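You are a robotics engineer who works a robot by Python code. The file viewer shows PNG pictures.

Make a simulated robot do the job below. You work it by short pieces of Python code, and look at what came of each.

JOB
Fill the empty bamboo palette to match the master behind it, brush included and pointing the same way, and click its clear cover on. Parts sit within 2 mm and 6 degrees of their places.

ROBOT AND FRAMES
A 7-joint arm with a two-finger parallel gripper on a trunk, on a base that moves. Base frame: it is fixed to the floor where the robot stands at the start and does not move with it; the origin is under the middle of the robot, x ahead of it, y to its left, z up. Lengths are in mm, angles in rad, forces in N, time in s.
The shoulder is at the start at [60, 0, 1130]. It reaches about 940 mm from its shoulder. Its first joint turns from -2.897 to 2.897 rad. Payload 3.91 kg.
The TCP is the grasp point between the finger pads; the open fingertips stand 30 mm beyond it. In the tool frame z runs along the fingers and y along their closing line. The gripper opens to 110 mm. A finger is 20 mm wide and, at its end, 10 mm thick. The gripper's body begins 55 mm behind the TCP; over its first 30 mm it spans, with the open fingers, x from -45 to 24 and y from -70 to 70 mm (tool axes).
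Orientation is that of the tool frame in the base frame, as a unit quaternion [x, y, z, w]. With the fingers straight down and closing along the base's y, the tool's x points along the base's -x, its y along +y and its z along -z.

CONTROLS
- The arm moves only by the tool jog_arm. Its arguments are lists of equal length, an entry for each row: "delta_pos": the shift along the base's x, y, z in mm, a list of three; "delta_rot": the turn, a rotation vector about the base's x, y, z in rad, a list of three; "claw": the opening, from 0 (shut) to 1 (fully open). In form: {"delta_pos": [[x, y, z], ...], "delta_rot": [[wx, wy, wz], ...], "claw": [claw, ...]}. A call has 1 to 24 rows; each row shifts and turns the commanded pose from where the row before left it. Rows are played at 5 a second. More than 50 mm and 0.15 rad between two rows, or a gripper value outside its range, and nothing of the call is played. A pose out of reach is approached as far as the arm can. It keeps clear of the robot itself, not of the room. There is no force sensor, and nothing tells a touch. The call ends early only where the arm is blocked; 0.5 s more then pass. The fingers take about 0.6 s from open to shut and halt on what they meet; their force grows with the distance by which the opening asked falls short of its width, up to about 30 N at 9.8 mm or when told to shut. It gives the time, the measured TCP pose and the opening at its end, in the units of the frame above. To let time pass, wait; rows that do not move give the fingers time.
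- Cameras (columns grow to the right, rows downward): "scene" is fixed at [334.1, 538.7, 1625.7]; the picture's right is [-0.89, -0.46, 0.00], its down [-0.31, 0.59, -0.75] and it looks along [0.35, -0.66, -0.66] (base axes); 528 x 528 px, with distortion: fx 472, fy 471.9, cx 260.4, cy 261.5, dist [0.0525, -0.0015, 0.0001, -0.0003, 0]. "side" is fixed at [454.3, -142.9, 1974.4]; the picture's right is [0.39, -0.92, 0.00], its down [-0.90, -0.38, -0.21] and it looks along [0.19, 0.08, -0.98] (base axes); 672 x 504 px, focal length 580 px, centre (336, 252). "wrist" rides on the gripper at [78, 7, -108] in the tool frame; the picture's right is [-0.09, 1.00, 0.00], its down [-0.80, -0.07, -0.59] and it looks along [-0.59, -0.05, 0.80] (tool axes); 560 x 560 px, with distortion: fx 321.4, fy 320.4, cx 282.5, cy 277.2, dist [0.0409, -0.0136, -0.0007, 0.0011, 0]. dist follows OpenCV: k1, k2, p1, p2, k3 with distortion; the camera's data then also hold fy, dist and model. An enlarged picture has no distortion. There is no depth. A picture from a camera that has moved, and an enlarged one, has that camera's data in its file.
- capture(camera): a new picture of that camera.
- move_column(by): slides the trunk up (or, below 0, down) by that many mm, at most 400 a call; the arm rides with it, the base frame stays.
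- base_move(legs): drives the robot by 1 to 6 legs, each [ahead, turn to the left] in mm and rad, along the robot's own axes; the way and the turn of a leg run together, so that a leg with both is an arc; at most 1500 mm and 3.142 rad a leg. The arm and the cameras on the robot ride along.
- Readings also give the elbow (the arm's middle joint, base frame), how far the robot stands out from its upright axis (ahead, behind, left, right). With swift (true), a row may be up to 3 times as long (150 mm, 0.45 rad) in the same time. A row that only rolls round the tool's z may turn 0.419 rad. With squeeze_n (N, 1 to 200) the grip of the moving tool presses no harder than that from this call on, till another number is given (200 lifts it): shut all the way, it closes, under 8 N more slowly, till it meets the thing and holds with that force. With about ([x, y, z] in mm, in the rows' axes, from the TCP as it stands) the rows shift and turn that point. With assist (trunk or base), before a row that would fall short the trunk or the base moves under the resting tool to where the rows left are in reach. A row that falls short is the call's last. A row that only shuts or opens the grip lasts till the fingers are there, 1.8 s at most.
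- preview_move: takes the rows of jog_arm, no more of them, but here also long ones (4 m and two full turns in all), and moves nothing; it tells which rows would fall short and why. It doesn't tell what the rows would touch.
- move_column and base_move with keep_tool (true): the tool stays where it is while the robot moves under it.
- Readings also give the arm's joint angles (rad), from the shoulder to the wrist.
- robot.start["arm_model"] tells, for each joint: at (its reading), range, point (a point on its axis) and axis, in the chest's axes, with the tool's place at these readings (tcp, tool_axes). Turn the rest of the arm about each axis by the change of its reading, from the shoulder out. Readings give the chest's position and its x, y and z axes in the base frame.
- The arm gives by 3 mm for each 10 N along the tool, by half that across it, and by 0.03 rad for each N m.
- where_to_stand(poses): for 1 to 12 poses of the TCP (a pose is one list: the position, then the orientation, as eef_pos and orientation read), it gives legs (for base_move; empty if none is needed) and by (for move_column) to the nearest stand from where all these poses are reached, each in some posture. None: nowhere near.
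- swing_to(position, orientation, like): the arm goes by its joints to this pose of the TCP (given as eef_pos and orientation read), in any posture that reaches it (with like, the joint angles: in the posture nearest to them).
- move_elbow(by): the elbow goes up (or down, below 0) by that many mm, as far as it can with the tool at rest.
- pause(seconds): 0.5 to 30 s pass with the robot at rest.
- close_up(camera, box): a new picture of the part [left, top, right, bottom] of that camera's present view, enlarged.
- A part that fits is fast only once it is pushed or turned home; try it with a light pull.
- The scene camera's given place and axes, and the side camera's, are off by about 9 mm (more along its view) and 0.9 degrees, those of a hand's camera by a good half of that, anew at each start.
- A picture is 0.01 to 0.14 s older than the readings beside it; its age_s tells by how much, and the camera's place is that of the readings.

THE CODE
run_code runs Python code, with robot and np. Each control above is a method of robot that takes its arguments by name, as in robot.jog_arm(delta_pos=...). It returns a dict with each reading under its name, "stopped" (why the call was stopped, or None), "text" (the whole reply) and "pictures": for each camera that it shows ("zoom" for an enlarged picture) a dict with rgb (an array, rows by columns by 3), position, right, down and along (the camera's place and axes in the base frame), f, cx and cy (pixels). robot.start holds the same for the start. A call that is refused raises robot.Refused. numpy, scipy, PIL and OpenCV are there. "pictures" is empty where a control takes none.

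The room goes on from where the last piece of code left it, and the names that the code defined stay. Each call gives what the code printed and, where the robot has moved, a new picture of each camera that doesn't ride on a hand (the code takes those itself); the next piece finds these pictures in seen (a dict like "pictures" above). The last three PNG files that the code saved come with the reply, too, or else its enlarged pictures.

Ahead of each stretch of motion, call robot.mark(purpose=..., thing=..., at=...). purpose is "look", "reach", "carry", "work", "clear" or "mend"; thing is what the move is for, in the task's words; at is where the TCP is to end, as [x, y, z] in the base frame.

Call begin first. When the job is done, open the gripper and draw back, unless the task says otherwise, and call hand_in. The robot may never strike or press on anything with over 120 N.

Request:
begin()

```text
The code runs in /workdir/runs/start0.
clock: 0.0
eef_pos: [409.8, -40.8, 1233.1]
orientation: [0.0, 1.0, 0.0, 0.0]
opening: 109.9
joint angles: [0.269, -0.08, 0.143, 1.967, 0.012, 1.255, -0.129]
elbow: [63.7, 0.7, 1513.8]
trunk travel left (down, up): [-575.0, 35.0]
robot x, y, heading: [1.1, -0.1, -0.002]
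stands out: [455.0, 250.0, 258.0, 258.0]
chest position: [-0.2, -0.1, 1129.2]
chest axes: [[1.0, 0.0, 0.0], [0.0, 1.0, -0.0001], [0.0, 0.0001, 1.0]]
at 0 s; pictures: scene, side
```

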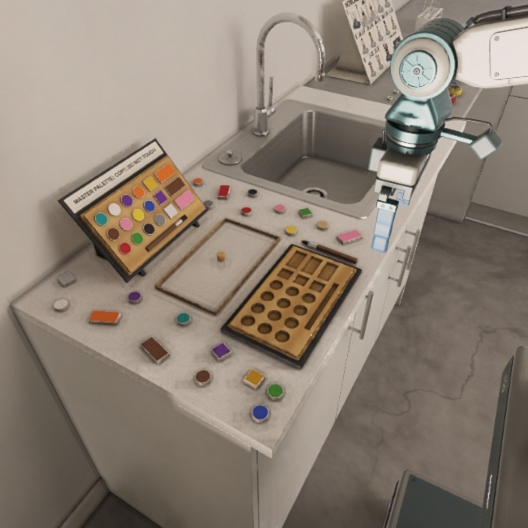

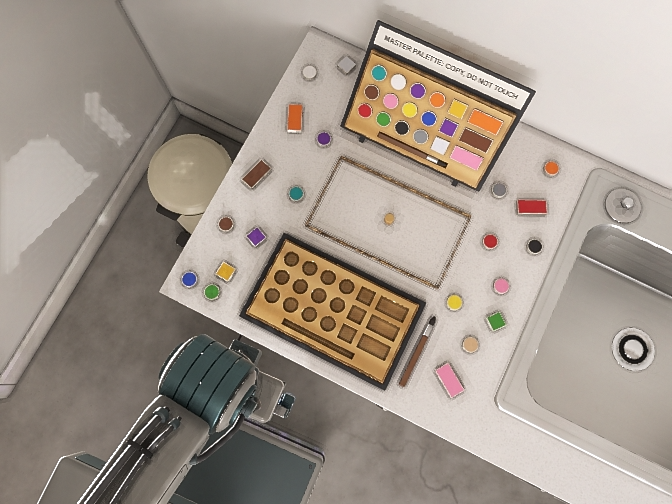

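```python
import numpy as np, cv2
from PIL import Image
print(robot.start.keys())
for k,v in robot.start.items():
    if k not in ('pictures',): print(k, v)
for k,p in robot.start['pictures'].items():
    print(k,{a:b for a,b in p.items() if a!='rgb'})
r=robot.close_up(camera='side',box=[335,15,545,195])
print(r['text'])
z=r['pictures']['zoom']; print({a:b for a,b in z.items() if a!='rgb'}, z['rgb'].shape)
Image.fromarray(z['rgb']).save('m.png')
r=robot.close_up(camera='side',box=[230,225,450,400])
Image.fromarray(r['pictures']['zoom']['rgb']).save('p.png')
r=robot.capture(camera='wrist')
w=r['pictures']['wrist'];print({a:b for a,b in w.items() if a!='rgb'})
Image.fromarray(w['rgb']).save('w.png')
```

```text
dict_keys(['stopped', 'text', 'clock', 'eef_pos', 'orientation', 'opening', 'joint angles', 'elbow', 'trunk travel left (down, up)', 'robot x, y, heading', 'stands out', 'chest position', 'chest axes', 'pictures', 'arm_model'])
stopped None
text clock: 0.0
eef_pos: [409.8, -40.8, 1233.1]
orientation: [0.0, 1.0, 0.0, 0.0]
opening: 109.9
joint angles: [0.269, -0.08, 0.143, 1.967, 0.012, 1.255, -0.129]
elbow: [63.7, 0.7, 1513.8]
trunk travel left (down, up): [-575.0, 35.0]
robot x, y, heading: [1.1, -0.1, -0.002]
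stands out: [455.0, 250.0, 258.0, 258.0]
chest position: [-0.2, -0.1, 1129.2]
chest axes: [[1.0, 0.0, 0.0], [0.0, 1.0, -0.0001], [0.0, 0.0001, 1.0]]
clock 0.0
eef_pos [409.8, -40.8, 1233.1]
orientation [0.0, 1.0, 0.0, 0.0]
opening 109.9
joint angles [0.269, -0.08, 0.143, 1.967, 0.012, 1.255, -0.129]
elbow [63.7, 0.7, 1513.8]
trunk travel left (down, up) [-575.0, 35.0]
robot x, y, heading [1.1, -0.1, -0.002]
stands out [455.0, 250.0, 258.0, 258.0]
chest position [-0.2, -0.1, 1129.2]
chest axes [[1.0, 0.0, 0.0], [0.0, 1.0, -0.0001], [0.0, 0.0001, 1.0]]
arm_model {'at': [0.26843, -0.07994, 0.14224, 1.96646, 0.01187, 1.25402, -0.1295], 'range': [[-2.86234, 2.86234], [-1.46608, 2.05949], [-2.56563, 2.56563], [0.03491, 2.56563], [-2.86234, 2.86234], [-2.00713, 2.00713], [-3.00197, 3.00197]], 'point': [[60.0, -0.1, -159.9], [60.0, -0.1, 0.1], [51.2, 2.3, 113.7], [68.1, 3.2, 381.8], [185.3, -11.7, 382.9], [409.6, -41.0, 308.9], [409.6, -41.1, 238.9]], 'axis': [[0.0, 0.0001, -1.0], [0.2652, 0.9642, 0.0001], [-0.0771, 0.0211, 0.9968], [0.1262, 0.9919, -0.0113], [0.9423, -0.1234, -0.3111], [0.1299, 0.9915, 0.0], [0.0003, 0.0, -1.0]], 'slides': [False, False, False, False, False, False, False], 'tcp': [409.7, -41.1, 103.9], 'tool_axes': [[-1.0, 0.0007, -0.0003], [0.0007, 1.0, 0.0], [0.0003, 0.0, -1.0]]}
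scene {'position': array([ 334.1,  538.7, 1625.7]), 'right': array([-0.8859, -0.464 ,  0.    ]), 'down': array([-0.3081,  0.5883, -0.7476]), 'along': array([ 0.3469, -0.6623, -0.6641]), 'f': 472.0, 'cx': 260.4, 'cy': 261.5, 'fy': 471.9, 'dist': array([ 0.0525, -0.0015,  0.0001, -0.0003,  0.    ]), 'model': 'radial', 'age_s': 0.076}
wrist {'position': array([ 331.9,  -31.4, 1342.5]), 'right': array([0.0898, 0.996 , 0.001 ]), 'down': array([ 0.8005, -0.0728,  0.595 ]), 'along': array([ 0.5926, -0.0526, -0.8038]), 'f': 321.4, 'cx': 282.5, 'cy': 277.2, 'fy': 320.4, 'dist': array([ 0.0409, -0.0136, -0.0007,  0.0011,  0.    ]), 'model': 'radial', 'age_s': 0.049}
side {'position': array([ 454.3, -142.9, 1974.4]), 'right': array([ 0.386 , -0.9225,  0.    ]), 'down': array([-0.902 , -0.3774, -0.2098]), 'along': array([ 0.1936,  0.081 , -0.9777]), 'f': 580.1, 'cx': 336.0, 'cy': 252.0, 'age_s': 0.09}
2.80 times; it has an f, cx and cy of its own
{'position': array([ 454.3, -142.9, 1974.4]), 'right': array([ 0.386 , -0.9225,  0.    ]), 'down': array([-0.902 , -0.3774, -0.2098]), 'along': array([ 0.1936,  0.081 , -0.9777]), 'f': 1624.2, 'cx': 44.8, 'cy': 663.6, 'age_s': 0.09} (504, 672, 3)
{'position': array([ 331.9,  -31.4, 1342.5]), 'right': array([0.0898, 0.996 , 0.001 ]), 'down': array([ 0.8005, -0.0728,  0.595 ]), 'along': array([ 0.5926, -0.0526, -0.8038]), 'f': 321.4, 'cx': 282.5, 'cy': 277.2, 'fy': 320.4, 'dist': array([ 0.0409, -0.0136, -0.0007,  0.0011,  0.    ]), 'model': 'radial', 'age_s': 0.049}
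at 0 s; pictures: m.png, p.png, w.png
```

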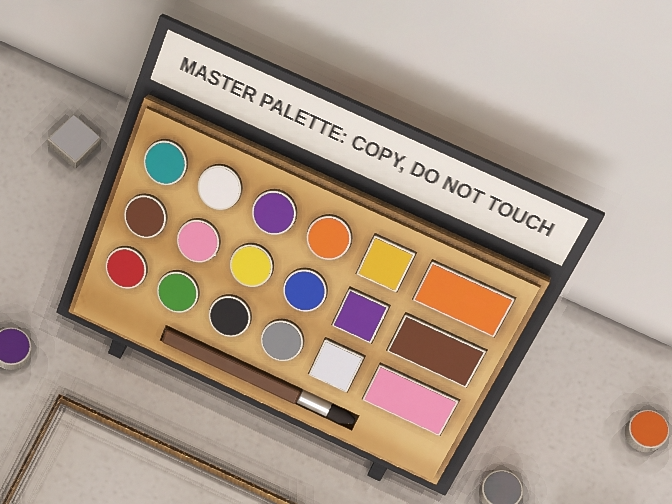

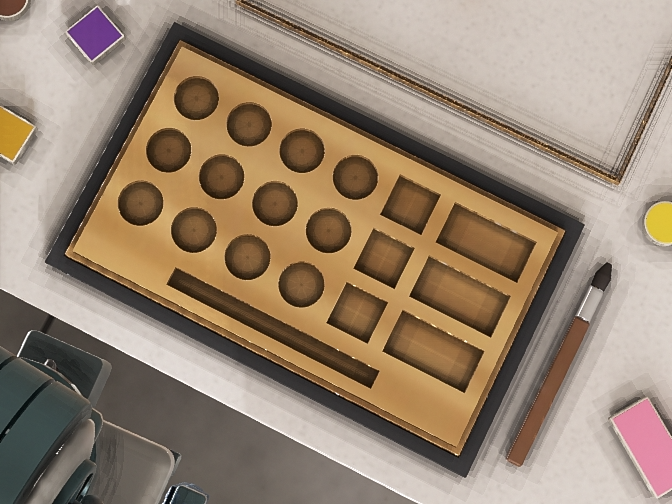

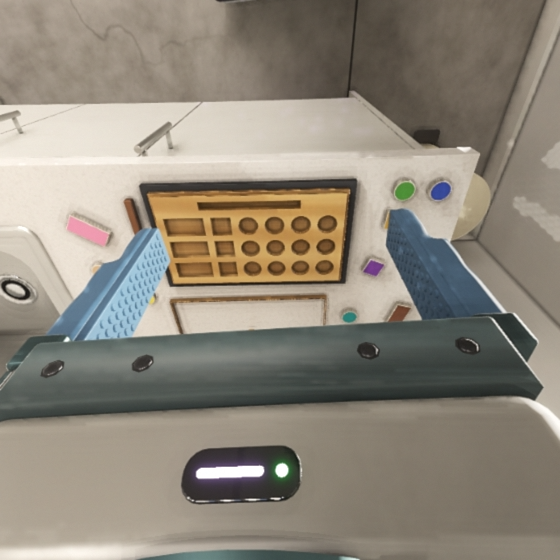

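```python
Z={}
def zoom(cam,box,name):
    r=robot.close_up(camera=cam,box=box)
    z=r['pictures']['zoom']; Z[name]=z
    Image.fromarray(z['rgb']).save(name+'.png'); return z
zoom('side',[160,140,340,320],'a')
zoom('side',[410,150,590,410],'b')
zoom('side',[280,140,490,300],'c')
```

```text
at 0 s; pictures: a.png, b.png, c.png
```

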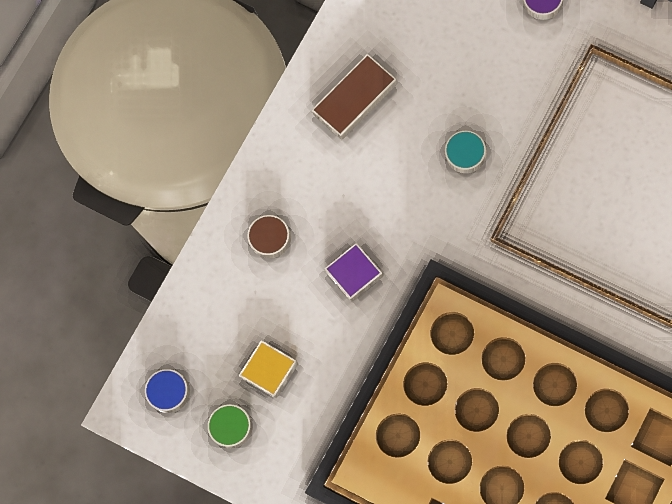

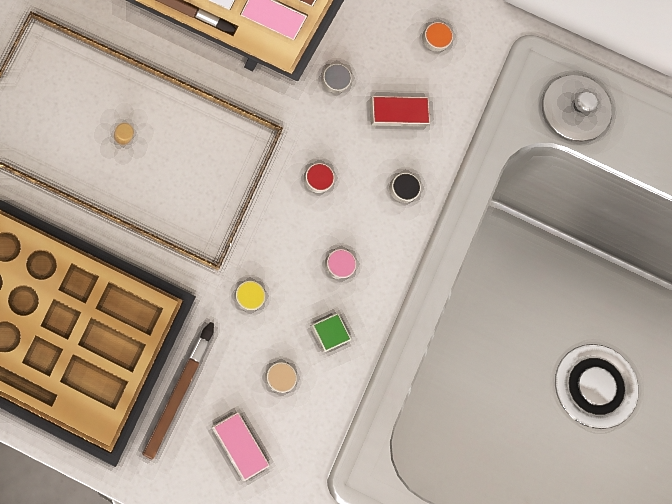

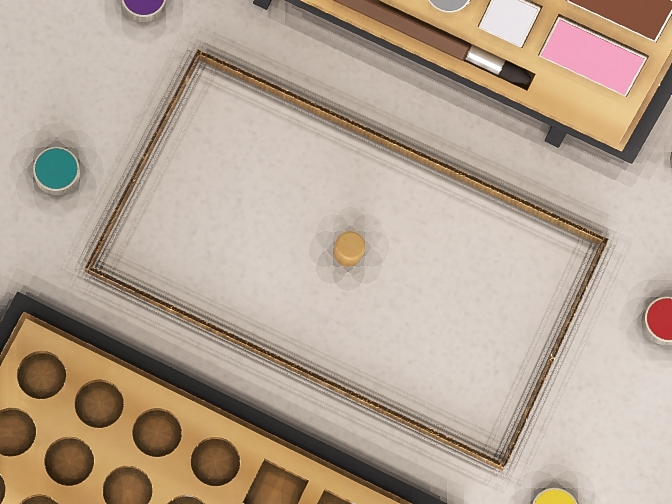

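```python
zoom('scene',[170,320,300,440],'d')
zoom('scene',[145,200,295,330],'e')
zoom('scene',[215,220,375,380],'f')
```

```text
at 0 s; pictures: d.png, e.png, f.png
```

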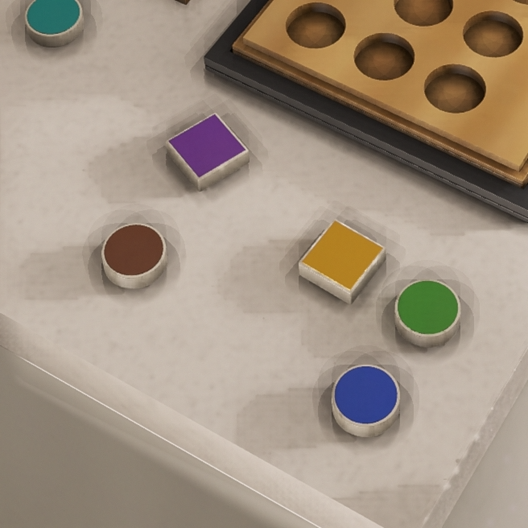

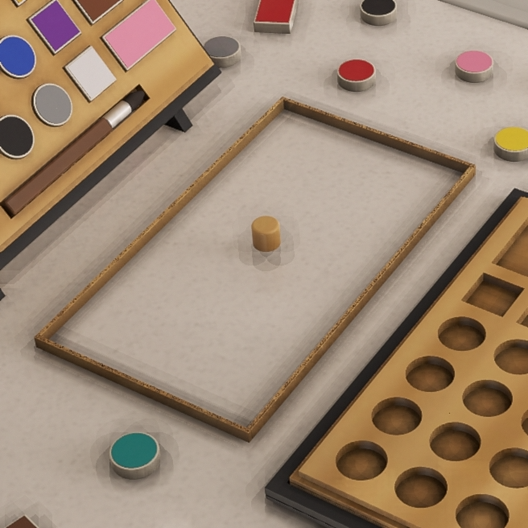

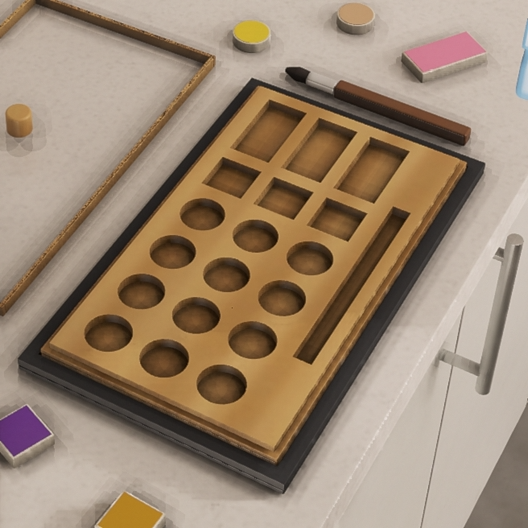

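```python
zoom('side',[275,40,385,150],'g')
zoom('scene',[40,255,150,335],'h')
zoom('scene',[55,135,220,290],'i')
```

```text
at 0 s; pictures: g.png, h.png, i.png
```

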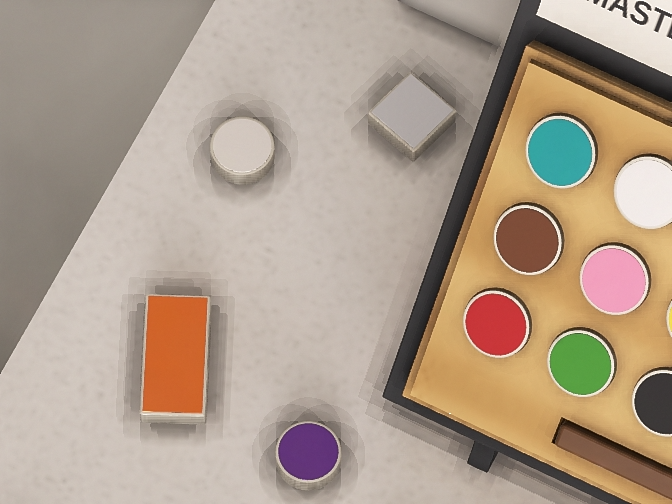

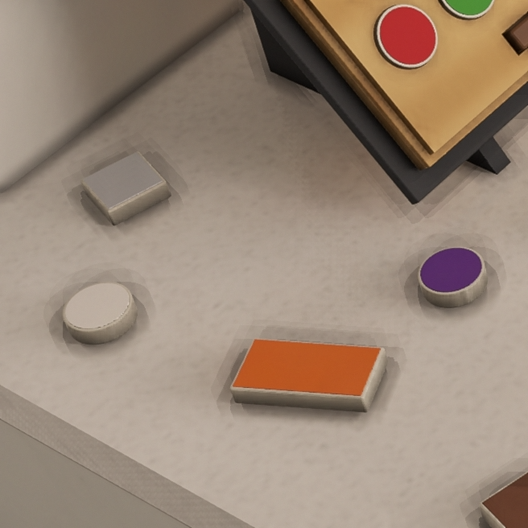

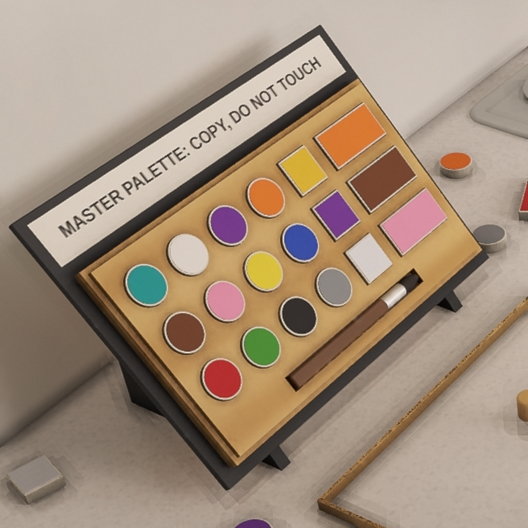

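```python
import time, pickle
from scipy.spatial.transform import Rotation as Rot
from scipy.optimize import least_squares
SZ={'side':(672,504),'scene':(528,528),'wrist':(560,560)}
def mosaic(cam,box,s=5):
    W,H=SZ[cam]; tw,th=W/s,H/s
    l,t,r_,b=box
    nx=int(np.ceil((r_-l)/(tw-6))); ny=int(np.ceil((b-t)/(th-6)))
    tiles=[]
    for j in range(ny):
        for i in range(nx):
            x0=l+(0 if nx==1 else i*(r_-l-tw)/(nx-1)); y0=t+(0 if ny==1 else j*(b-t-th)/(ny-1))
            x0=max(0,min(W-tw,x0)); y0=max(0,min(H-th,y0))
            bx=[int(round(x0)),int(round(y0)),int(round(x0)+round(tw)),int(round(y0)+round(th))]
            bx[2]=min(bx[2],W);bx[3]=min(bx[3],H)
            z=robot.close_up(camera=cam,box=bx)['pictures']['zoom']; z['box']=bx
            tiles.append(z)
    return tiles
t0=time.time()
Tside=mosaic('side',[160,20,580,410],5)
print(len(Tside),time.time()-t0)
for z in Tside[:3]: print({a:b for a,b in z.items() if a!='rgb'})
Tscene=mosaic('scene',[40,160,380,440],5)
for z in Tscene[:3]: print({a:b for a,b in z.items() if a!='rgb'})
Twr0=mosaic('wrist',[50,150,480,340],4)
for z in Twr0[:3]: print({a:b for a,b in z.items() if a!='rgb'})
print(time.time()-t0)
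Image.fromarray(Twr0[1]['rgb']).save('t.png')
```

```text
20 8.208757162094116
{'position': array([ 454.3, -142.9, 1974.4]), 'right': array([ 0.386 , -0.9225,  0.    ]), 'down': array([-0.902 , -0.3774, -0.2098]), 'along': array([ 0.1936,  0.081 , -0.9777]), 'f': 2894.6, 'cx': 879.9, 'cy': 1157.7, 'age_s': 0.09, 'box': [160, 20, 294, 121]}
{'position': array([ 454.3, -142.9, 1974.4]), 'right': array([ 0.386 , -0.9225,  0.    ]), 'down': array([-0.902 , -0.3774, -0.2098]), 'along': array([ 0.1936,  0.081 , -0.9777]), 'f': 2894.6, 'cx': 405.9, 'cy': 1157.7, 'age_s': 0.09, 'box': [255, 20, 389, 121]}
{'position': array([ 454.3, -142.9, 1974.4]), 'right': array([ 0.386 , -0.9225,  0.    ]), 'down': array([-0.902 , -0.3774, -0.2098]), 'along': array([ 0.1936,  0.081 , -0.9777]), 'f': 2894.6, 'cx': -68.2, 'cy': 1157.7, 'age_s': 0.09, 'box': [350, 20, 484, 121]}
{'position': array([ 334.1,  538.7, 1625.7]), 'right': array([-0.8859, -0.464 ,  0.    ]), 'down': array([-0.3081,  0.5883, -0.7476]), 'along': array([ 0.3469, -0.6623, -0.6641]), 'f': 2363.7, 'cx': 1094.2, 'cy': 505.3, 'age_s': 0.076, 'box': [40, 160, 146, 266]}
{'position': array([ 334.1,  538.7, 1625.7]), 'right': array([-0.8859, -0.464 ,  0.    ]), 'down': array([-0.3081,  0.5883, -0.7476]), 'along': array([ 0.3469, -0.6623, -0.6641]), 'f': 2356.4, 'cx': 708.2, 'cy': 505.4, 'age_s': 0.076, 'box': [118, 160, 224, 266]}
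{'position': array([ 334.1,  538.7, 1625.7]), 'right': array([-0.8859, -0.464 ,  0.    ]), 'down': array([-0.3081,  0.5883, -0.7476]), 'along': array([ 0.3469, -0.6623, -0.6641]), 'f': 2352.9, 'cx': 320.6, 'cy': 505.0, 'age_s': 0.076, 'box': [196, 160, 302, 266]}
{'position': array([ 331.9,  -31.4, 1342.5]), 'right': array([0.0898, 0.996 , 0.001 ]), 'down': array([ 0.8005, -0.0728,  0.595 ]), 'along': array([ 0.5926, -0.0526, -0.8038]), 'f': 1292.5, 'cx': 924.9, 'cy': 508.4, 'age_s': 0.049, 'box': [50, 150, 190, 290]}
{'position': array([ 331.9,  -31.4, 1342.5]), 'right': array([0.0898, 0.996 , 0.001 ]), 'down': array([ 0.8005, -0.0728,  0.595 ]), 'along': array([ 0.5926, -0.0526, -0.8038]), 'f': 1289.5, 'cx': 541.4, 'cy': 508.4, 'age_s': 0.049, 'box': [147, 150, 287, 290]}
{'position': array([ 331.9,  -31.4, 1342.5]), 'right': array([0.0898, 0.996 , 0.001 ]), 'down': array([ 0.8005, -0.0728,  0.595 ]), 'along': array([ 0.5926, -0.0526, -0.8038]), 'f': 1290.3, 'cx': 158.5, 'cy': 508.4, 'age_s': 0.049, 'box': [243, 150, 383, 290]}
17.07770609855652
at 0 s; pictures: t.png
```

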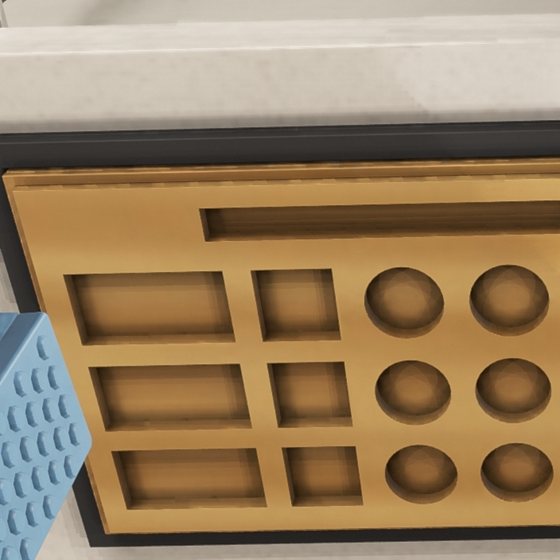

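```python
def camR(p): 
    M=np.array([p['right'],p['down'],p['along']],float)
    U,_,Vt=np.linalg.svd(M); return U@Vt   # rows
def ray(p,u,v):
    x=(u-p['cx'])/p['f']; y=(v-p['cy'])/p.get('fy',p['f'])
    if 'dist' in p:
        x,y=cv2.undistortPoints(np.array([[[x,y]]],float),np.eye(3),np.array(p['dist'],float))[0,0]
    d=camR(p).T@np.array([x,y,1.]); return np.array(p['position'],float),d/np.linalg.norm(d)
def tri(rays):
    A=np.zeros((3,3));b=np.zeros(3)
    for o,d in rays:
        M=np.eye(3)-np.outer(d,d);A+=M;b+=M@o
    X=np.linalg.solve(A,b)
    return X,[np.linalg.norm(np.cross(X-o,d)) for o,d in rays]
S0=robot.start['pictures']
pts={'blue':((189,279),(260,412),(440,190)),'green':((212,292),(275,391),(404,189)),'goldS':((226,271),(254,377),None),'brown':((226,223),(203,377),None),
'purpleS':((256,236),(221,350),(374,267)),'teal':((296,193),(183,318),(350,316)),'brownR':((256,173),(155,348),None),'purple':((324,138),(134,296),None),
'orangeR':((295,117),(104,317),None),'white':((310,72),(61,304),None),'whiteS':((346,64),(66,278),None),
'orange':((551,168),(198,181),None),'grey':((499,189),(208,204),None),'redR':((532,207),(224,191),None),'red':((490,241),(246,210),None),'black':((535,246),(252,192),None),
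'pink':((502,285),(280,208),None),'yellow':((455,302),(291,229),None),'greenS':((497,321),(305,212),None),'tan':((471,344),(323,225),None),'pinkR':((450,380),(349,236),(89,229))}
P0={}
for k,(a,b,c) in pts.items():
    rs=[ray(S0['side'],*a),ray(S0['scene'],*b)]
    X,e=tri(rs); P0[k]=X
    s=''
    if c: s=tri(rs+[ray(S0['wrist'],*c)])
    print(k,X.round(1),np.round(e,1),s)
```

```text
blue [518.3 172.5 934. ] [7.6 7.6] (array([518.56091761, 169.27087459, 923.99048037]), [np.float64(8.052050929538096), np.float64(9.73586366659449), np.float64(5.7840782683674306)])
green [513.9 124.6 931.1] [8.5 8.5] (array([513.57390987, 121.39069955, 922.415181  ]), [np.float64(8.054231228461234), np.float64(10.794301139740623), np.float64(5.62603981048581)])
goldS [558.3 117.4 932.2] [8.2 8.2] 
brown [639.5 156.6 928.8] [6.5 6.5] 
purpleS [639.1  94.4 932. ] [7.9 7.9] (array([639.80424667,  91.29470163, 922.97464274]), [np.float64(7.131538616605151), np.float64(10.609264310375998), np.float64(5.665994434374216)])
teal [745.4  60.5 929.3] [8.6 8.6] (array([747.03410322,  57.40892001, 920.12641214]), [np.float64(7.510107329778571), np.float64(11.407776051264568), np.float64(5.5701716832202415)])
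brownR [750.1 145.5 930.8] [6.7 6.7] 
purple [868.8  55.9 927.3] [8.9 8.9] 
orangeR [887.7 125.8 923.6] [8. 8.] 
white [988.3 137.5 922.3] [8. 8.] 
whiteS [1031.9   78.   924.5] [8.9 8.9] 
orange [ 983.1 -365.4  932.6] [14.5 14.5] 
grey [ 904.7 -288.9  930.4] [12.9 12.9] 
redR [ 895.9 -357.   932.5] [14.6 14.6] 
red [ 802.3 -306.3  935. ] [13.8 13.8] 
black [ 826.9 -385.8  934.1] [15.1 15.1] 
pink [ 732.3 -354.4  934.7] [12.7 12.7] 
yellow [ 670.  -286.2  937.3] [12.9 12.9] 
greenS [ 668.2 -367.4  935.6] [13.8 13.8] 
tan [ 610.4 -339.   935.2] [12.2 12.2] 
pinkR [ 538.8 -325.8  937.2] [13.5 13.5] (array([ 536.00865577, -328.83063629,  929.04439614]), [np.float64(9.938254580709467), np.float64(17.86841157670322), np.float64(8.516381139382291)])
at 0 s; pictures: none, as the robot has not moved
```

```python
def proj_tile(z,X,pose=None):
    C,R=pose if pose is not None else (np.array(z['position'],float),camR(z))
    q=(X-C)@R.T
    x=q[...,0]/q[...,2]; y=q[...,1]/q[...,2]
    if 'dist' in z:
        k1,k2,p1,p2,k3=z['dist']; r2=x*x+y*y; g=1+k1*r2+k2*r2*r2+k3*r2**3
        x,y=x*g+2*p1*x*y+p2*(r2+2*x*x), y*g+p1*(r2+2*y*y)+2*p2*x*y
    return x*z['f']+z['cx'], y*z.get('fy',z['f'])+z['cy'], q[...,2]
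def sample(tiles,X,pose=None):
    out=np.zeros(X.shape[:2]+(3,),np.uint8); best=np.zeros(X.shape[:2])
    for z in tiles:
        u,v,d=proj_tile(z,X,pose); H,W=z['rgb'].shape[:2]
        m=np.minimum(np.minimum(u,W-u),np.minimum(v,H-v)); m[d<=0]=-1
        sel=m>best
        if not sel.any(): continue
        im=cv2.remap(z['rgb'],(u-.5).astype(np.float32),(v-.5).astype(np.float32),cv2.INTER_LINEAR,borderMode=cv2.BORDER_REPLICATE)
        out[sel]=im[sel]; best[sel]=m[sel]
    return out
def ortho(tiles,c,hx,hy,z,res,pose=None):
    # picture: up = +x, left = +y
    nr=int(round(2*hx/res)); nc=int(round(2*hy/res))
    xs=c[0]+hx-(np.arange(nr)+.5)*res; ys=c[1]+hy-(np.arange(nc)+.5)*res
    X=np.stack([np.repeat(xs[:,None],nc,1),np.repeat(ys[None,:],nr,0),np.full((nr,nc),float(z))],-1)
    return sample(tiles,X,pose),X
for nm,T in (('os',Tside),('oc',Tscene),('ow',Twr0)):
    im,X=ortho(T,(770,-110),320,340,920,0.6)
    Image.fromarray(im).save(nm+'.png')
```

```text
at 0 s; pictures: os.png, oc.png, ow.png
```

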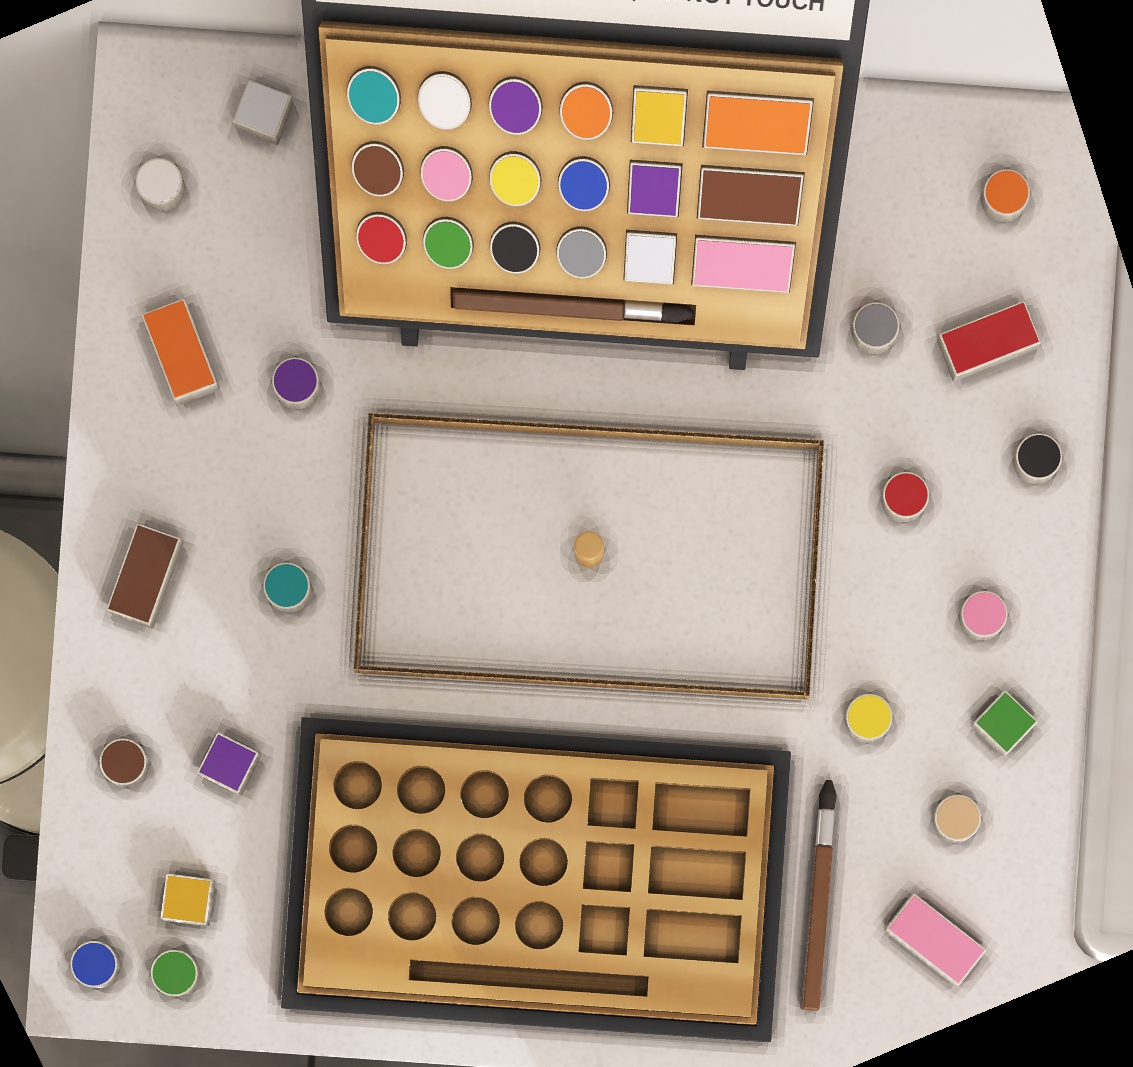

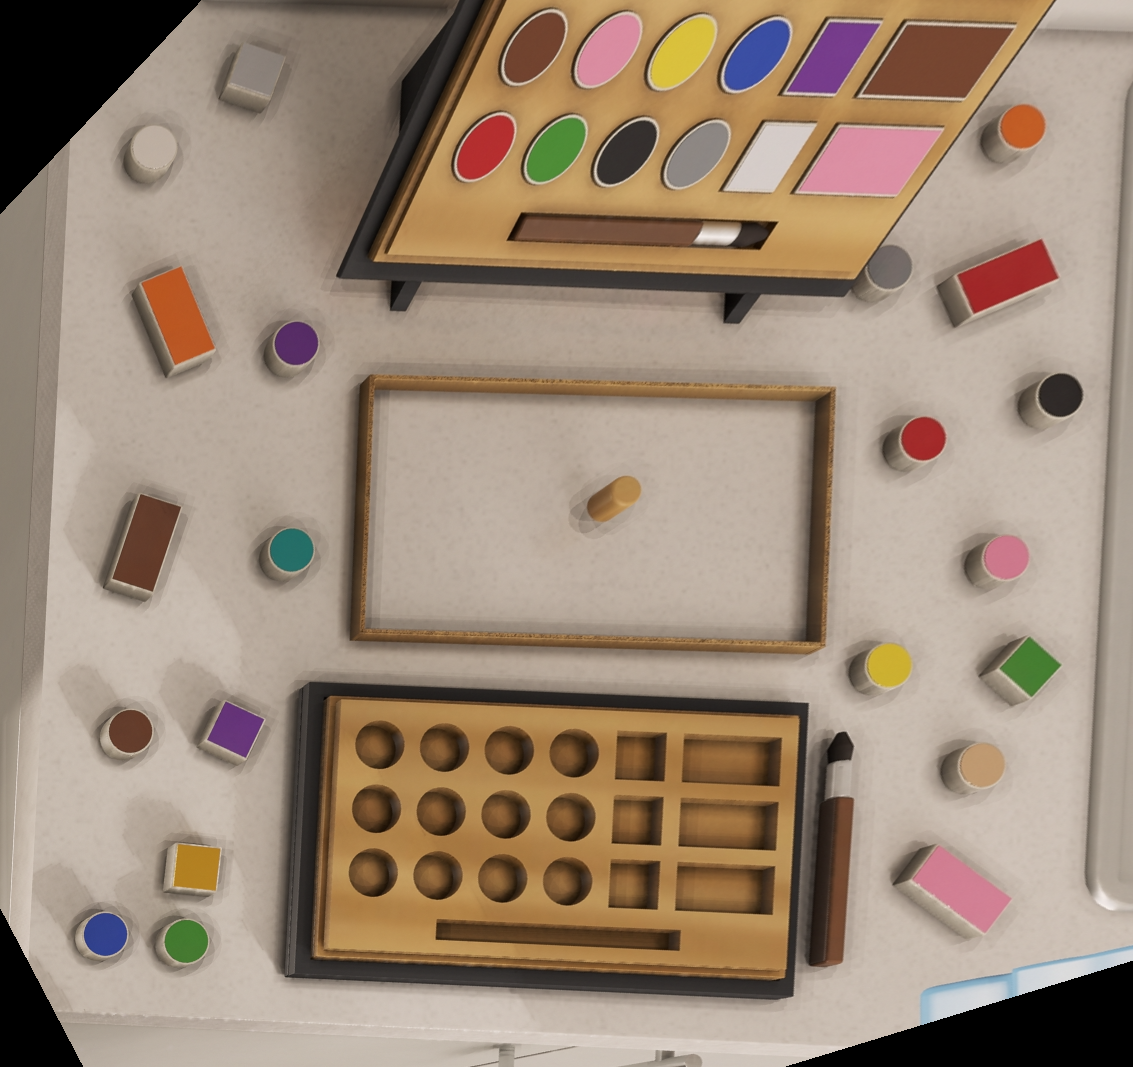

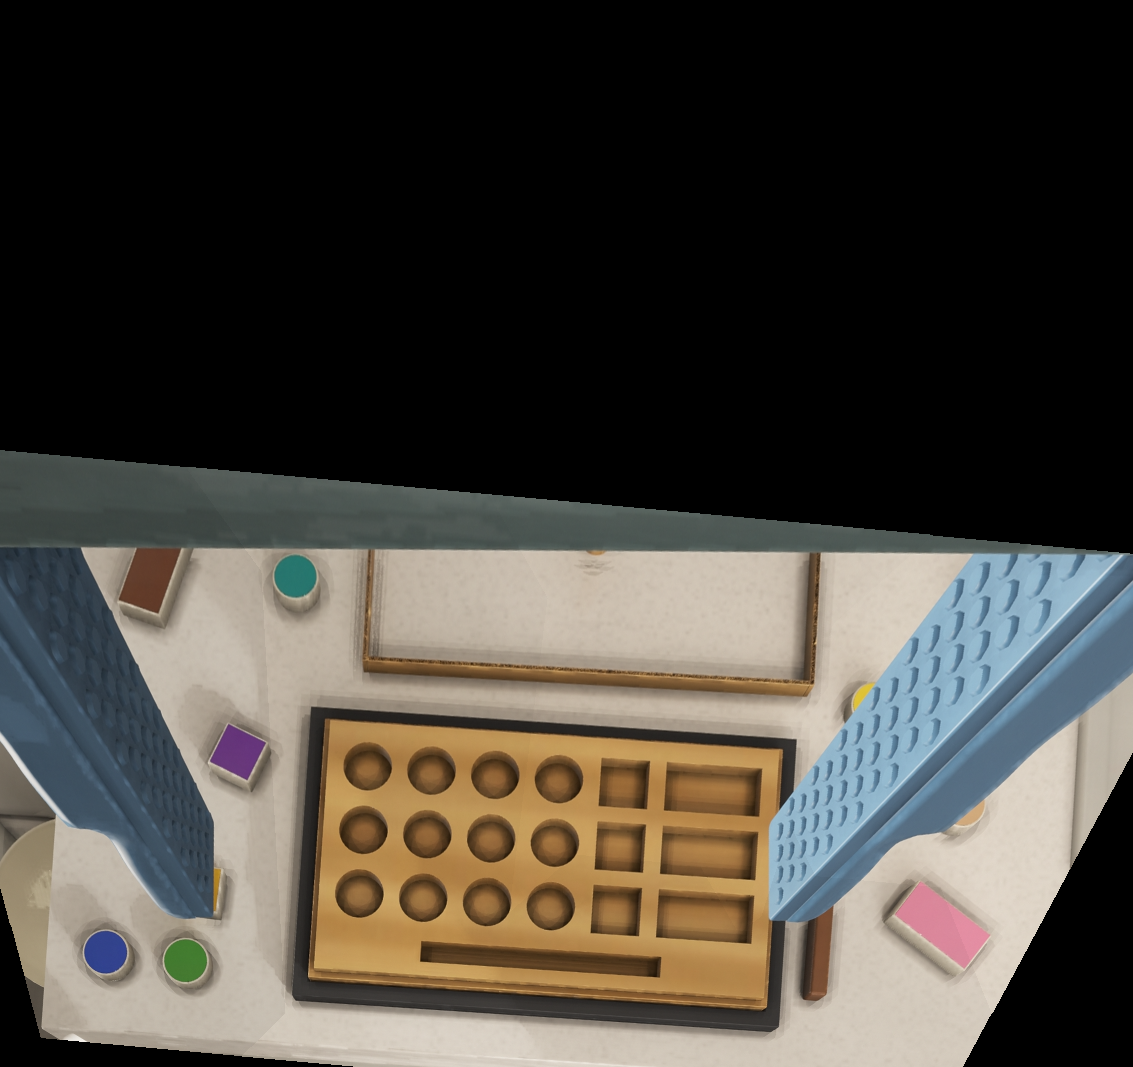

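```python
from scipy import ndimage as ndi
def o2w(px,py): return np.array([770+320-(py+.5)*.6, -110+340-(px+.5)*.6])
seedS={'blue':(93,963),'green':(174,972),'goldS':(187,898),'brown':(123,761),'purpleS':(229,761),'teal':(286,585),'brownR':(145,573),'purple':(295,380),'orangeR':(179,348),'white':(159,181),'whiteS':(263,108),
'orange':(1006,191),'grey':(876,325),'redR':(990,338),'red':(906,494),'black':(1039,456),'pink':(984,613),'yellow':(869,716),'greenS':(1006,721),'tan':(958,817),'pinkR':(936,939)}
seedC={'blue':(105,933),'green':(186,941),'goldS':(197,866),'brown':(130,731),'purpleS':(236,729),'teal':(291,549),'brownR':(146,542),'purple':(296,343),'orangeR':(177,315),'white':(154,148),'whiteS':(258,70),
'orange':(1022,126),'grey':(890,267),'redR':(1001,277),'red':(923,438),'black':(1060,395),'pink':(1006,556),'yellow':(889,665),'greenS':(1030,667),'tan':(982,765),'pinkR':(960,888)}
seedW={'blue':(105,951),'green':(186,960),'purpleS':(238,752),'teal':(295,576),'pinkR':(940,924)}
kind=lambda k:'R' if k.endswith('R') else 'S' if k.endswith('S') else 'O'
def edgefit(im,X,c0,shape,dims,ang,res,mode,col=None,band=3.0,tol=0.25):
    # fit circle / rectangle to edge found along normals. c0 in world xy
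    f=cv2.GaussianBlur(im.astype(np.float32),(0,0),max(0.6,0.15/res))
    x0,y0=X[0,0,0],X[0,0,1]
    def samp(P):
        r=((x0-P[...,0])/res).astype(np.float32); c=((y0-P[...,1])/res).astype(np.float32)
        return cv2.remap(f,c,r,cv2.INTER_LINEAR)
    c=np.array(c0,float); dims=list(dims)
    for it,bd in enumerate((band,band/2,band/3)):
        if shape=='O':
            th=np.linspace(0,2*np.pi,90,endpoint=False); N=np.stack([np.cos(th),np.sin(th)],1); B=c+dims[0]*N
        else:
            e1=np.array([np.cos(ang),np.sin(ang)]); e2=np.array([-e1[1],e1[0]]); B=[];N=[];side=[]
            for s,(n,t,a,b) in enumerate(((e1,e2,dims[0],dims[1]),(-e1,e2,dims[0],dims[1]),(e2,e1,dims[1],dims[0]),(-e2,e1,dims[1],dims[0]))):
                for u in np.linspace(-.8,.8,24): B.append(c+n*a+t*u*b);N.append(n);side.append(s)
            B=np.array(B);N=np.array(N);side=np.array(side)
        ts=np.arange(-bd,bd+1e-6,0.05)
        V=samp(B[:,None,:]+ts[None,:,None]*N[:,None,:])
        if mode=='pocket': g=np.log(V.mean(2)+5)
        else: g=np.linalg.norm(V-col,axis=2)
        dg=np.gradient(ndi.gaussian_filter1d(g,max(2,0.5*res/0.05),axis=1,mode='nearest'),axis=1)
        i=dg.argmax(1); E=B+ts[i][:,None]*N
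        ok=(V.min(2).min(1)>0)|(mode!='pocket')
        if shape=='O':
            fn=lambda p:np.linalg.norm(E-p[:2],axis=1)-p[2]
            s=least_squares(fn,[*c,dims[0]],loss='cauchy',f_scale=tol/2); c=s.x[:2];dims=[s.x[2]]
        else:
            def fn(p):
                e1=np.array([np.cos(p[4]),np.sin(p[4])]); e2=np.array([-e1[1],e1[0]]); a=(E-p[:2])@e1;b=(E-p[:2])@e2
                return np.choose(side,[a-p[2],-a-p[2],b-p[3],-b-p[3]])
            s=least_squares(fn,[*c,*dims,ang],loss='cauchy',f_scale=tol/2); c=s.x[:2];dims=list(s.x[2:4]);ang=s.x[4]
    return c,dims,ang,float((np.abs(s.fun)<tol).mean())
def blob(im,X,res,thr=None):
    h,w=im.shape[:2]; f=cv2.GaussianBlur(im.astype(np.float32),(0,0),1.0)
    k=int(3/res); col=np.median(f[h//2-k:h//2+k,w//2-k:w//2+k].reshape(-1,3),0)
    d=np.linalg.norm(f-col,axis=2); m=d<(thr or 28)
    m=ndi.binary_opening(m,iterations=2); L,_=ndi.label(m); m=ndi.binary_fill_holes(L==L[h//2,w//2])
    P=X[m][:,:2]; (cx,cy),(a,b),an=cv2.minAreaRect(P.astype(np.float32))
    an=np.radians(an)
    if a<b: a,b=b,a; an+=np.pi/2
    return P.mean(0),(a/2,b/2),an,col
def panfit(tiles,k,c0,z,pose=None,res=0.2,thr=None):
    im,X=ortho(tiles,c0,42,42,z,res,pose)
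    if thr is None: thr=10 if k in('white','whiteS','tan','grey') else 30
    c,d,an,col=blob(im,X,res,thr)
    sh='O' if kind(k)=='O' else 'R'
    c,d,an,q=edgefit(im,X,c,sh,[d[0]] if sh=='O' else d,an,res,'pan',col,band=1.2)
    return c,d,an,q
OBS=[]  # (view, name, ray direction in camera frame)
def addobs(view,name,tiles,Xw,pose=None,w=1.):
    C,R=pose if pose is not None else (np.array(tiles[0]['position'],float),camR(tiles[0]))
    q=R@(np.array(Xw)-C); OBS.append((view,name,q[:2]/q[2],w))
for view,T,sd in (('side',Tside,seedS),('scene',Tscene,seedC),('w0',Twr0,seedW)):
    for k,s in sd.items():
        c,d,an,q=panfit(T,k,o2w(*s),920)
        print(view,k,c.round(1),(c-o2w(*s)).round(1),np.round(d,2),round(np.degrees(an),1),round(q,2))
        if q>.6: addobs(view,k,T,[*c,920])
```

```text
side blue [511.5 173.8] [-0.4 -0.1] [12.87] 90.0 1.0
side green [506.2 125.5] [-0.3  0.2] [12.86] 90.0 1.0
side goldS [550.4 118.2] [-0.5  0.7] [12.74 12.73] 82.6 1.0
side brown [633.  156.2] [-0.1  0.3] [12.84] 45.0 1.0
side purpleS [632.4  93.4] [-0.7  1.1] [12.77 12.7 ] 63.3 1.0
side teal [738.7  58.1] [-0.  0.] [12.84] 90.0 1.0
side brownR [745.6 144.2] [-0.3  1.5] [26.59 12.74] 160.3 1.0
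side purple [861.7  52.9] [0.  0.2] [12.82] 45.0 1.0
side orangeR [880.6 122.7] [-0.3  0.4] [26.61 12.75] 20.8 1.0
side white [982.1 135.1] [1.  0.8] [13.1] 114.0 0.79
side whiteS [1025.7   73.3] [0.8 1.4] [13.05 13.08] 69.2 0.98
side orange [ 974.8 -374.1] [-0.3 -0.2] [12.77] 90.0 1.0
side grey [ 894.9 -295.8] [0.2 0.1] [12.8] 8.5 0.99
side redR [ 887.1 -364.2] [0.2 0.1] [26.48 12.66] 111.5 1.0
side red [ 793.2 -313.8] [-0.1  0.1] [12.76] 135.0 1.0
side black [ 816.2 -393.6] [0.1 0.1] [12.73] 90.0 1.0
side pink [ 722.3 -360.4] [0.4 0.3] [13.31] 135.0 0.8
side yellow [ 660.  -291.7] [-0.1  0. ] [12.76] 180.0 1.0
side greenS [ 656.7 -373.7] [-0.4  0.2] [12.67 12.67] 46.4 1.0
side tan [ 599.4 -344.8] [-0.1  0.3] [12.87] 135.0 1.0
side pinkR [ 526.6 -332.4] [ 0.3 -0.5] [26.41 13.26] 51.9 1.0
scene blue [529.4 166.7] [-0.5 -0. ] [12.91] 90.0 1.0
scene green [525.2 118.2] [0.1 0.1] [12.93] 90.0 1.0
scene goldS [569.6 111.7] [-0.5  0.2] [12.71 12.71] 83.7 1.0
scene brown [651.2 151.6] [ 0.1 -0.1] [12.9] 135.0 1.0
scene purpleS [652.2  88.6] [-0.1  0.5] [12.85 12.82] 154.7 1.0
scene teal [760.  55.] [-0.3 -0.1] [13.03] 90.0 1.0
scene brownR [764.3 142. ] [-0.2 -0.1] [26.8  12.75] 161.6 1.0
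scene purple [883.9  52.2] [0.  0.1] [13.04] 135.0 0.99
scene orangeR [900.5 123.2] [-0.2 -0.3] [26.64 13.  ] 22.3 1.0
scene white [1001.8  137.2] [ 0.9 -0.1] [12.88] 135.0 0.94
scene whiteS [1048.6   75.7] [0.9 0.8] [13.91 12.61] 70.7 1.0
scene orange [1014.1 -383.7] [-0.  -0.2] [13.38] 135.0 0.91
scene grey [ 930.1 -304.5] [ 0.6 -0.2] [12.86] 173.3 0.81
scene redR [ 924.1 -374.7] [ 0.6 -3.8] [27.81 12.83] 112.9 1.0
scene red [ 826.8 -324.1] [-0.1  0. ] [13.22] 110.0 1.0
scene black [ 852.9 -406.4] [ 0.2 -0.1] [13.16] 116.6 1.0
scene pink [ 755.9 -374.5] [-0.2 -0.6] [13.05] 180.0 0.89
scene yellow [ 690.9 -303.8] [ 0.2 -0.1] [12.95] 90.0 1.0
scene greenS [ 689.8 -388.2] [0.3 0.1] [13.25 12.95] 137.4 1.0
scene tan [ 631.1 -360.1] [ 0.4 -0.6] [13.03] 116.6 0.97
scene pinkR [ 556.2 -347.4] [-0.7 -1.1] [26.86 13.33] 53.3 0.99
w0 blue [518.7 166.6] [-0.4 -0.1] [12.83] 45.0 1.0
w0 green [513.6 118.6] [-0.1  0.5] [12.81] 90.0 1.0
w0 purpleS [638.7  87.3] [0.2 0.4] [12.66 12.62] 63.6 1.0
w0 teal [744.2  52.7] [0.1 0. ] [12.77] 180.0 1.0
w0 pinkR [ 535.4 -335.2] [ 0.1 -0.9] [26.98 13.04] 52.4 0.99
at 0 s; pictures: none, as the robot has not moved
```

```python
# pocket seeds: far row(0) .. near row(2); col 0..5
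def pocket_seeds(p00,p03,p20):
    a=o2w(*p00); ey=(o2w(*p03)-a)/3; ex=(o2w(*p20)-a)/2
    out={}
    for i in range(3):
        for j in range(6):
            out[f'k{i}{j}']=a+ex*i+ey*[0,1,2,3,4.03,5.42][j]
    out['kb']=a+ex*2.88+ey*2.84
    return out,np.arctan2(ey[1],ey[0])
def pockfit(tiles,k,c0,z,ang,pose=None,res=0.2,band=3.):
    if k=='kb': sh,d='R',[71.5,5.8]
    elif int(k[2])<4: sh,d='O',[14.4]
    elif k[2]=='4': sh,d='R',[14.4,14.4]
    else: sh,d='R',[28.5,14.4]
    hw=85 if k=='kb' else 40
    im,X=ortho(tiles,c0,hw,hw,z,res,pose)
    return edgefit(im,X,c0,sh,d,ang,res,'pocket',band=band)
for view,T,sd in (('side',Tside,((357,785),(547,798),(348,911))),('scene',Tscene,((379,745),(574,753),(372,872))),('w0',Twr0,((367,766),(558,779),(359,893)))):
    ss,ang=pocket_seeds(*sd)
    for k,s in ss.items():
        c,d,an,q=pockfit(T,k,s,920,ang)
        print(view,k,c.round(1),(c-s).round(1),np.round(d,2),round(np.degrees(an),1),round(q,2))
        if q>.6: addobs(view,k,T,[*c,920])
```

```text
side k00 [619.   15.5] [ 0.3 -0. ] [14.35] -93.9 0.89
side k01 [616.3 -22.6] [ 0.2 -0.1] [14.35] -93.9 0.9
side k02 [613.  -60.9] [-0.5 -0.4] [13.87] -93.9 0.76
side k03 [610.9 -98.7] [ 0.  -0.2] [14.3] -93.9 0.77
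side k04 [ 607.6 -137.8] [-0.6 -0.2] [14.34 13.82] -94.0 1.0
side k05 [ 603.9 -190.7] [-0.7 -0.3] [28.38 13.85] -93.9 1.0
side k10 [581.   18.2] [ 0.1 -0. ] [14.34] -93.9 0.86
side k11 [578.3 -19.9] [ 0.  -0.1] [14.34] -93.9 0.88
side k12 [575.2 -58.2] [-0.5 -0.4] [13.99] -93.9 0.68
side k13 [572.8 -96.1] [-0.3 -0.3] [14.2] -93.9 0.69
side k14 [ 569.8 -135.1] [-0.6 -0.2] [14.36 13.96] -94.0 1.0
side k15 [ 566.1 -188.1] [-0.7 -0.4] [28.37 13.96] -94.0 0.97
side k20 [542.9  20.8] [-0.2 -0.1] [14.33] -93.9 0.91
side k21 [540.3 -17.3] [-0.2 -0.2] [14.35] -93.9 0.87
side k22 [537.6 -55.4] [-0.3 -0.3] [14.3] -93.9 0.78
side k23 [534.8 -93.5] [-0.5 -0.4] [14.2] -93.9 0.78
side k24 [ 531.9 -132.5] [-0.7 -0.3] [14.37 14.12] -94.0 0.97
side k25 [ 528.2 -185.5] [-0.8 -0.4] [28.38 14.11] -94.0 0.98
side kb [503.  -87.1] [ 0.6 -2.5] [71.65  5.93] -94.0 0.99
scene k00 [643.1   2.1] [ 0.4 -0.2] [14.53] -92.3 0.92
scene k01 [641.5 -36.7] [ 0.4 -0. ] [14.56] -92.3 0.97
scene k02 [639.8 -75.6] [0.3 0.1] [14.54] -92.3 0.94
scene k03 [ 638.1 -114.5] [0.2 0.2] [14.56] -92.3 0.97
scene k04 [ 636.4 -154.5] [0.2 0.3] [14.76 14.53] -92.6 1.0
scene k05 [ 634. -209.] [0. 0.] [29.24 14.57] -92.4 0.98
scene k10 [604.8   4. ] [ 0.2 -0.4] [14.52] -92.3 0.98
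scene k11 [603.1 -34.7] [ 0.1 -0.1] [14.53] -92.3 0.97
scene k12 [601.4 -73.6] [-0.  0.] [14.55] -92.3 0.93
scene k13 [ 599.7 -112.5] [-0.1  0.1] [14.55] -92.3 0.96
scene k14 [ 598.  -152.5] [-0.2  0.2] [14.74 14.51] -92.7 1.0
scene k15 [ 595.6 -207.1] [-0.4 -0.1] [29.19 14.56] -92.5 0.98
scene k20 [566.5   6. ] [-0.  -0.5] [14.53] -92.3 0.96
scene k21 [564.7 -32.8] [-0.2 -0.3] [14.53] -92.3 0.98
scene k22 [563.  -71.6] [-0.3 -0.1] [14.55] -92.3 0.96
scene k23 [ 561.2 -110.5] [-0.5 -0. ] [14.56] -92.3 0.92
scene k24 [ 559.5 -150.6] [-0.6  0.1] [14.75 14.52] -92.8 1.0
scene k25 [ 557. -205.] [-0.8 -0.2] [29.21 14.57] -92.6 1.0
scene kb [ 529.2 -101.6] [0.8 0.8] [69.81  6.15] -92.6 0.98
w0 k00 [630.3   9.4] [ 0.2 -0.1] [14.4] -93.9 0.96
w0 k01 [627.7 -28.9] [ 0.2 -0.2] [14.4] -93.9 0.99
w0 k02 [625.1 -67.1] [ 0.2 -0.2] [14.38] -93.9 1.0
w0 k03 [ 622.6 -105.4] [ 0.3 -0.3] [14.37] -93.9 0.99
w0 k04 [ 619.9 -144.6] [ 0.3 -0.2] [14.46 14.43] -93.7 1.0
w0 k05 [ 616.3 -197.8] [ 0.3 -0.3] [28.56 14.46] -93.7 0.99
w0 k10 [592.1  11.9] [ 0.1 -0. ] [14.38] -93.9 0.97
w0 k11 [589.6 -26.4] [ 0.2 -0.1] [14.39] -93.9 0.98
w0 k12 [587.  -64.7] [ 0.2 -0.2] [14.38] -93.9 0.96
w0 k13 [ 584.5 -102.9] [ 0.3 -0.2] [14.38] -93.9 0.99
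w0 k14 [ 581.8 -142.2] [ 0.3 -0.1] [14.48 14.41] -93.5 1.0
w0 k15 [ 578.3 -195.5] [ 0.4 -0.3] [28.58 14.45] -93.7 1.0
w0 k20 [554.   14.4] [0.1 0.1] [14.41] -93.9 1.0
w0 k21 [551.5 -23.9] [ 0.2 -0. ] [14.41] -93.9 0.98
w0 k22 [548.9 -62.2] [ 0.2 -0.1] [14.41] -93.9 0.96
w0 k23 [ 546.4 -100.5] [ 0.3 -0.2] [14.4] -93.9 0.97
w0 k24 [ 543.7 -139.8] [ 0.3 -0.1] [14.49 14.45] -93.7 1.0
w0 k25 [ 540.1 -193.1] [ 0.3 -0.3] [28.58 14.47] -93.7 0.99
w0 kb [514.4 -94.4] [ 1.4 -2.4] [72.03  6.14] -93.8 1.0
at 0 s; pictures: none, as the robot has not moved
```

```python
VIEW={}  # wrist views: name -> (C nominal, R nominal)
VIEW['w0']=(np.array(Twr0[0]['position'],float),camR(Twr0[0]))
FIX={'side':(np.array(Tside[0]['position'],float),camR(Tside[0])),'scene':(np.array(Tscene[0]['position'],float),camR(Tscene[0]))}
def apply(pose,d):
    C,R=pose; return C+R.T@d[:3], Rot.from_rotvec(d[3:]).as_matrix()@R
pans=list(seedS)
def pocket_local(k,lay):
    # lay: pitch along, pitch across, sq offset, rect offset, brush a, brush b ; a along -y (to the right), b along +x
    if k=='kb': return np.array([lay[4],lay[5]])
    i,j=int(k[1]),int(k[2])
    return np.array([j*lay[0] if j<4 else lay[2] if j==4 else lay[3], -i*lay[1]])
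def pocket_w(k,G):
    a,b=pocket_local(k,G['lay']); x,y,yaw,z=G['pal']
    ex=np.array([np.cos(yaw),np.sin(yaw)]); ea=np.array([np.sin(yaw),-np.cos(yaw)])
    return np.r_[np.array([x,y])+a*ea+b*ex,z]
G={'side':np.zeros(6),'scene':np.zeros(6),'he':np.zeros(6),'pal':np.array([622,10,-0.066,925.]),'lay':np.array([38,38,153,206,110,-109.]),'zp':np.array([920.])}
for k in pans: G[k]=o2w(*seedS[k])
def vpose(v,G):
    if v in FIX: return apply(FIX[v],G[v])
    return apply(apply(VIEW[v],G['he']),G.get('n_'+v,np.zeros(6)))
def point(n,G):
    if n[0]=='k' and len(n)<=3: return pocket_w(n,G)
    return np.r_[G[n],G['zp']] if len(G[n])==2 else G[n]
EXTRA=[]
def bundle(verbose=True):
    global G,COV
    for v in VIEW: G.setdefault('n_'+v,np.zeros(6))
    keys=list(G); sizes=[len(G[k]) for k in keys]; idx=np.r_[0,np.cumsum(sizes)]
    un=lambda p:{k:p[idx[i]:idx[i+1]] for i,k in enumerate(keys)}
    def res(p):
        g=un(p); out=[]; ps={v:vpose(v,g) for v in list(FIX)+list(VIEW)}; pt={}
        for v,n,xy,w in OBS:
            if n not in pt: pt[n]=point(n,g)
            C,R=ps[v]; q=R@(pt[n]-C)
            e=(q[:2]/q[2]-xy)*q[2]/(0.25 if v in FIX else 0.12)*w
            out.append(e/np.sqrt(np.sqrt(1+(e@e)/4)))
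        for v in FIX: out.append(g[v]/np.r_[6,6,9,[.011]*3])
        out.append(g['he']/np.r_[3,3,4,[.006]*3])
        for v in VIEW: out.append(g['n_'+v]/np.r_[[.25]*3,[.0012]*3])
        for f in EXTRA: out.append(f(g))
        return np.concatenate(out)
    p0=np.concatenate([G[k] for k in keys]); s=least_squares(res,p0,x_scale='jac',max_nfev=25)
    G={k:v.copy() for k,v in un(s.x).items()}; sd=un(np.sqrt(np.diag(np.linalg.pinv(s.jac.T@s.jac))))
    if verbose:
        print('cost',round(2*s.cost,1),'n',len(s.fun))
        for k in ('side','scene','he','pal','lay','zp'): print(k,G[k].round(4),'+-',sd[k].round(4))
    return s,sd
s,sd=bundle()
for k in pans: print(k,G[k].round(1))
```

```text
cost 59.9 n 232
side [ 1.2935e+00 -4.8977e+00  1.8425e+00 -3.0000e-03 -8.0000e-03  7.6000e-03] +- [3.5059e+00 3.3760e+00 6.0058e+00 2.1000e-03 2.4000e-03 4.3000e-03]
scene [ 5.0296e+00 -6.4808e+00  5.1200e-02  1.4300e-02 -6.2000e-03 -1.3200e-02] +- [3.7776e+00 3.2309e+00 5.7001e+00 9.0000e-04 3.4000e-03 3.0000e-03]
he [ 1.2937 -1.372   0.991   0.0057  0.0029  0.0024] +- [2.5869e+00 2.6124e+00 3.3135e+00 1.8000e-03 3.0000e-03 3.6000e-03]
pal [ 6.292364e+02  8.555400e+00 -6.430000e-02  9.240065e+02] +- [3.8092e+00 2.9102e+00 4.4000e-03 5.7846e+00]
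lay [  37.98     37.95    152.9439  205.9158  109.9193 -107.9005] +- [0.3684 0.37   1.4827 1.9963 1.0701 1.0541]
zp [915.8073] +- [5.8622]
blue [521.8 167.4]
green [516.7 119.2]
goldS [561.1 112.1]
brown [643.7 150.8]
purpleS [643.4  87.9]
teal [750.6  53.3]
brownR [756.9 139.6]
purple [874.5  49. ]
orangeR [892.9 119.2]
white [994.7 132.1]
whiteS [1039.6   70.5]
orange [ 992.5 -380.1]
grey [ 911.1 -301.6]
redR [ 903.7 -370.5]
red [ 808.5 -320. ]
black [ 832.4 -400.4]
pink [ 737.1 -367.6]
yellow [ 674.1 -298.5]
greenS [ 671.3 -381. ]
tan [ 613.5 -352.4]
pinkR [ 539.9 -339.4]
at 0 s; pictures: none, as the robot has not moved
```

```python
zoom('scene',[85,205,173,293],'a')
zoom('scene',[215,290,303,378],'b')
zoom('scene',[280,225,368,313],'c')
```

```text
at 0 s; pictures: a.png, b.png, c.png
```

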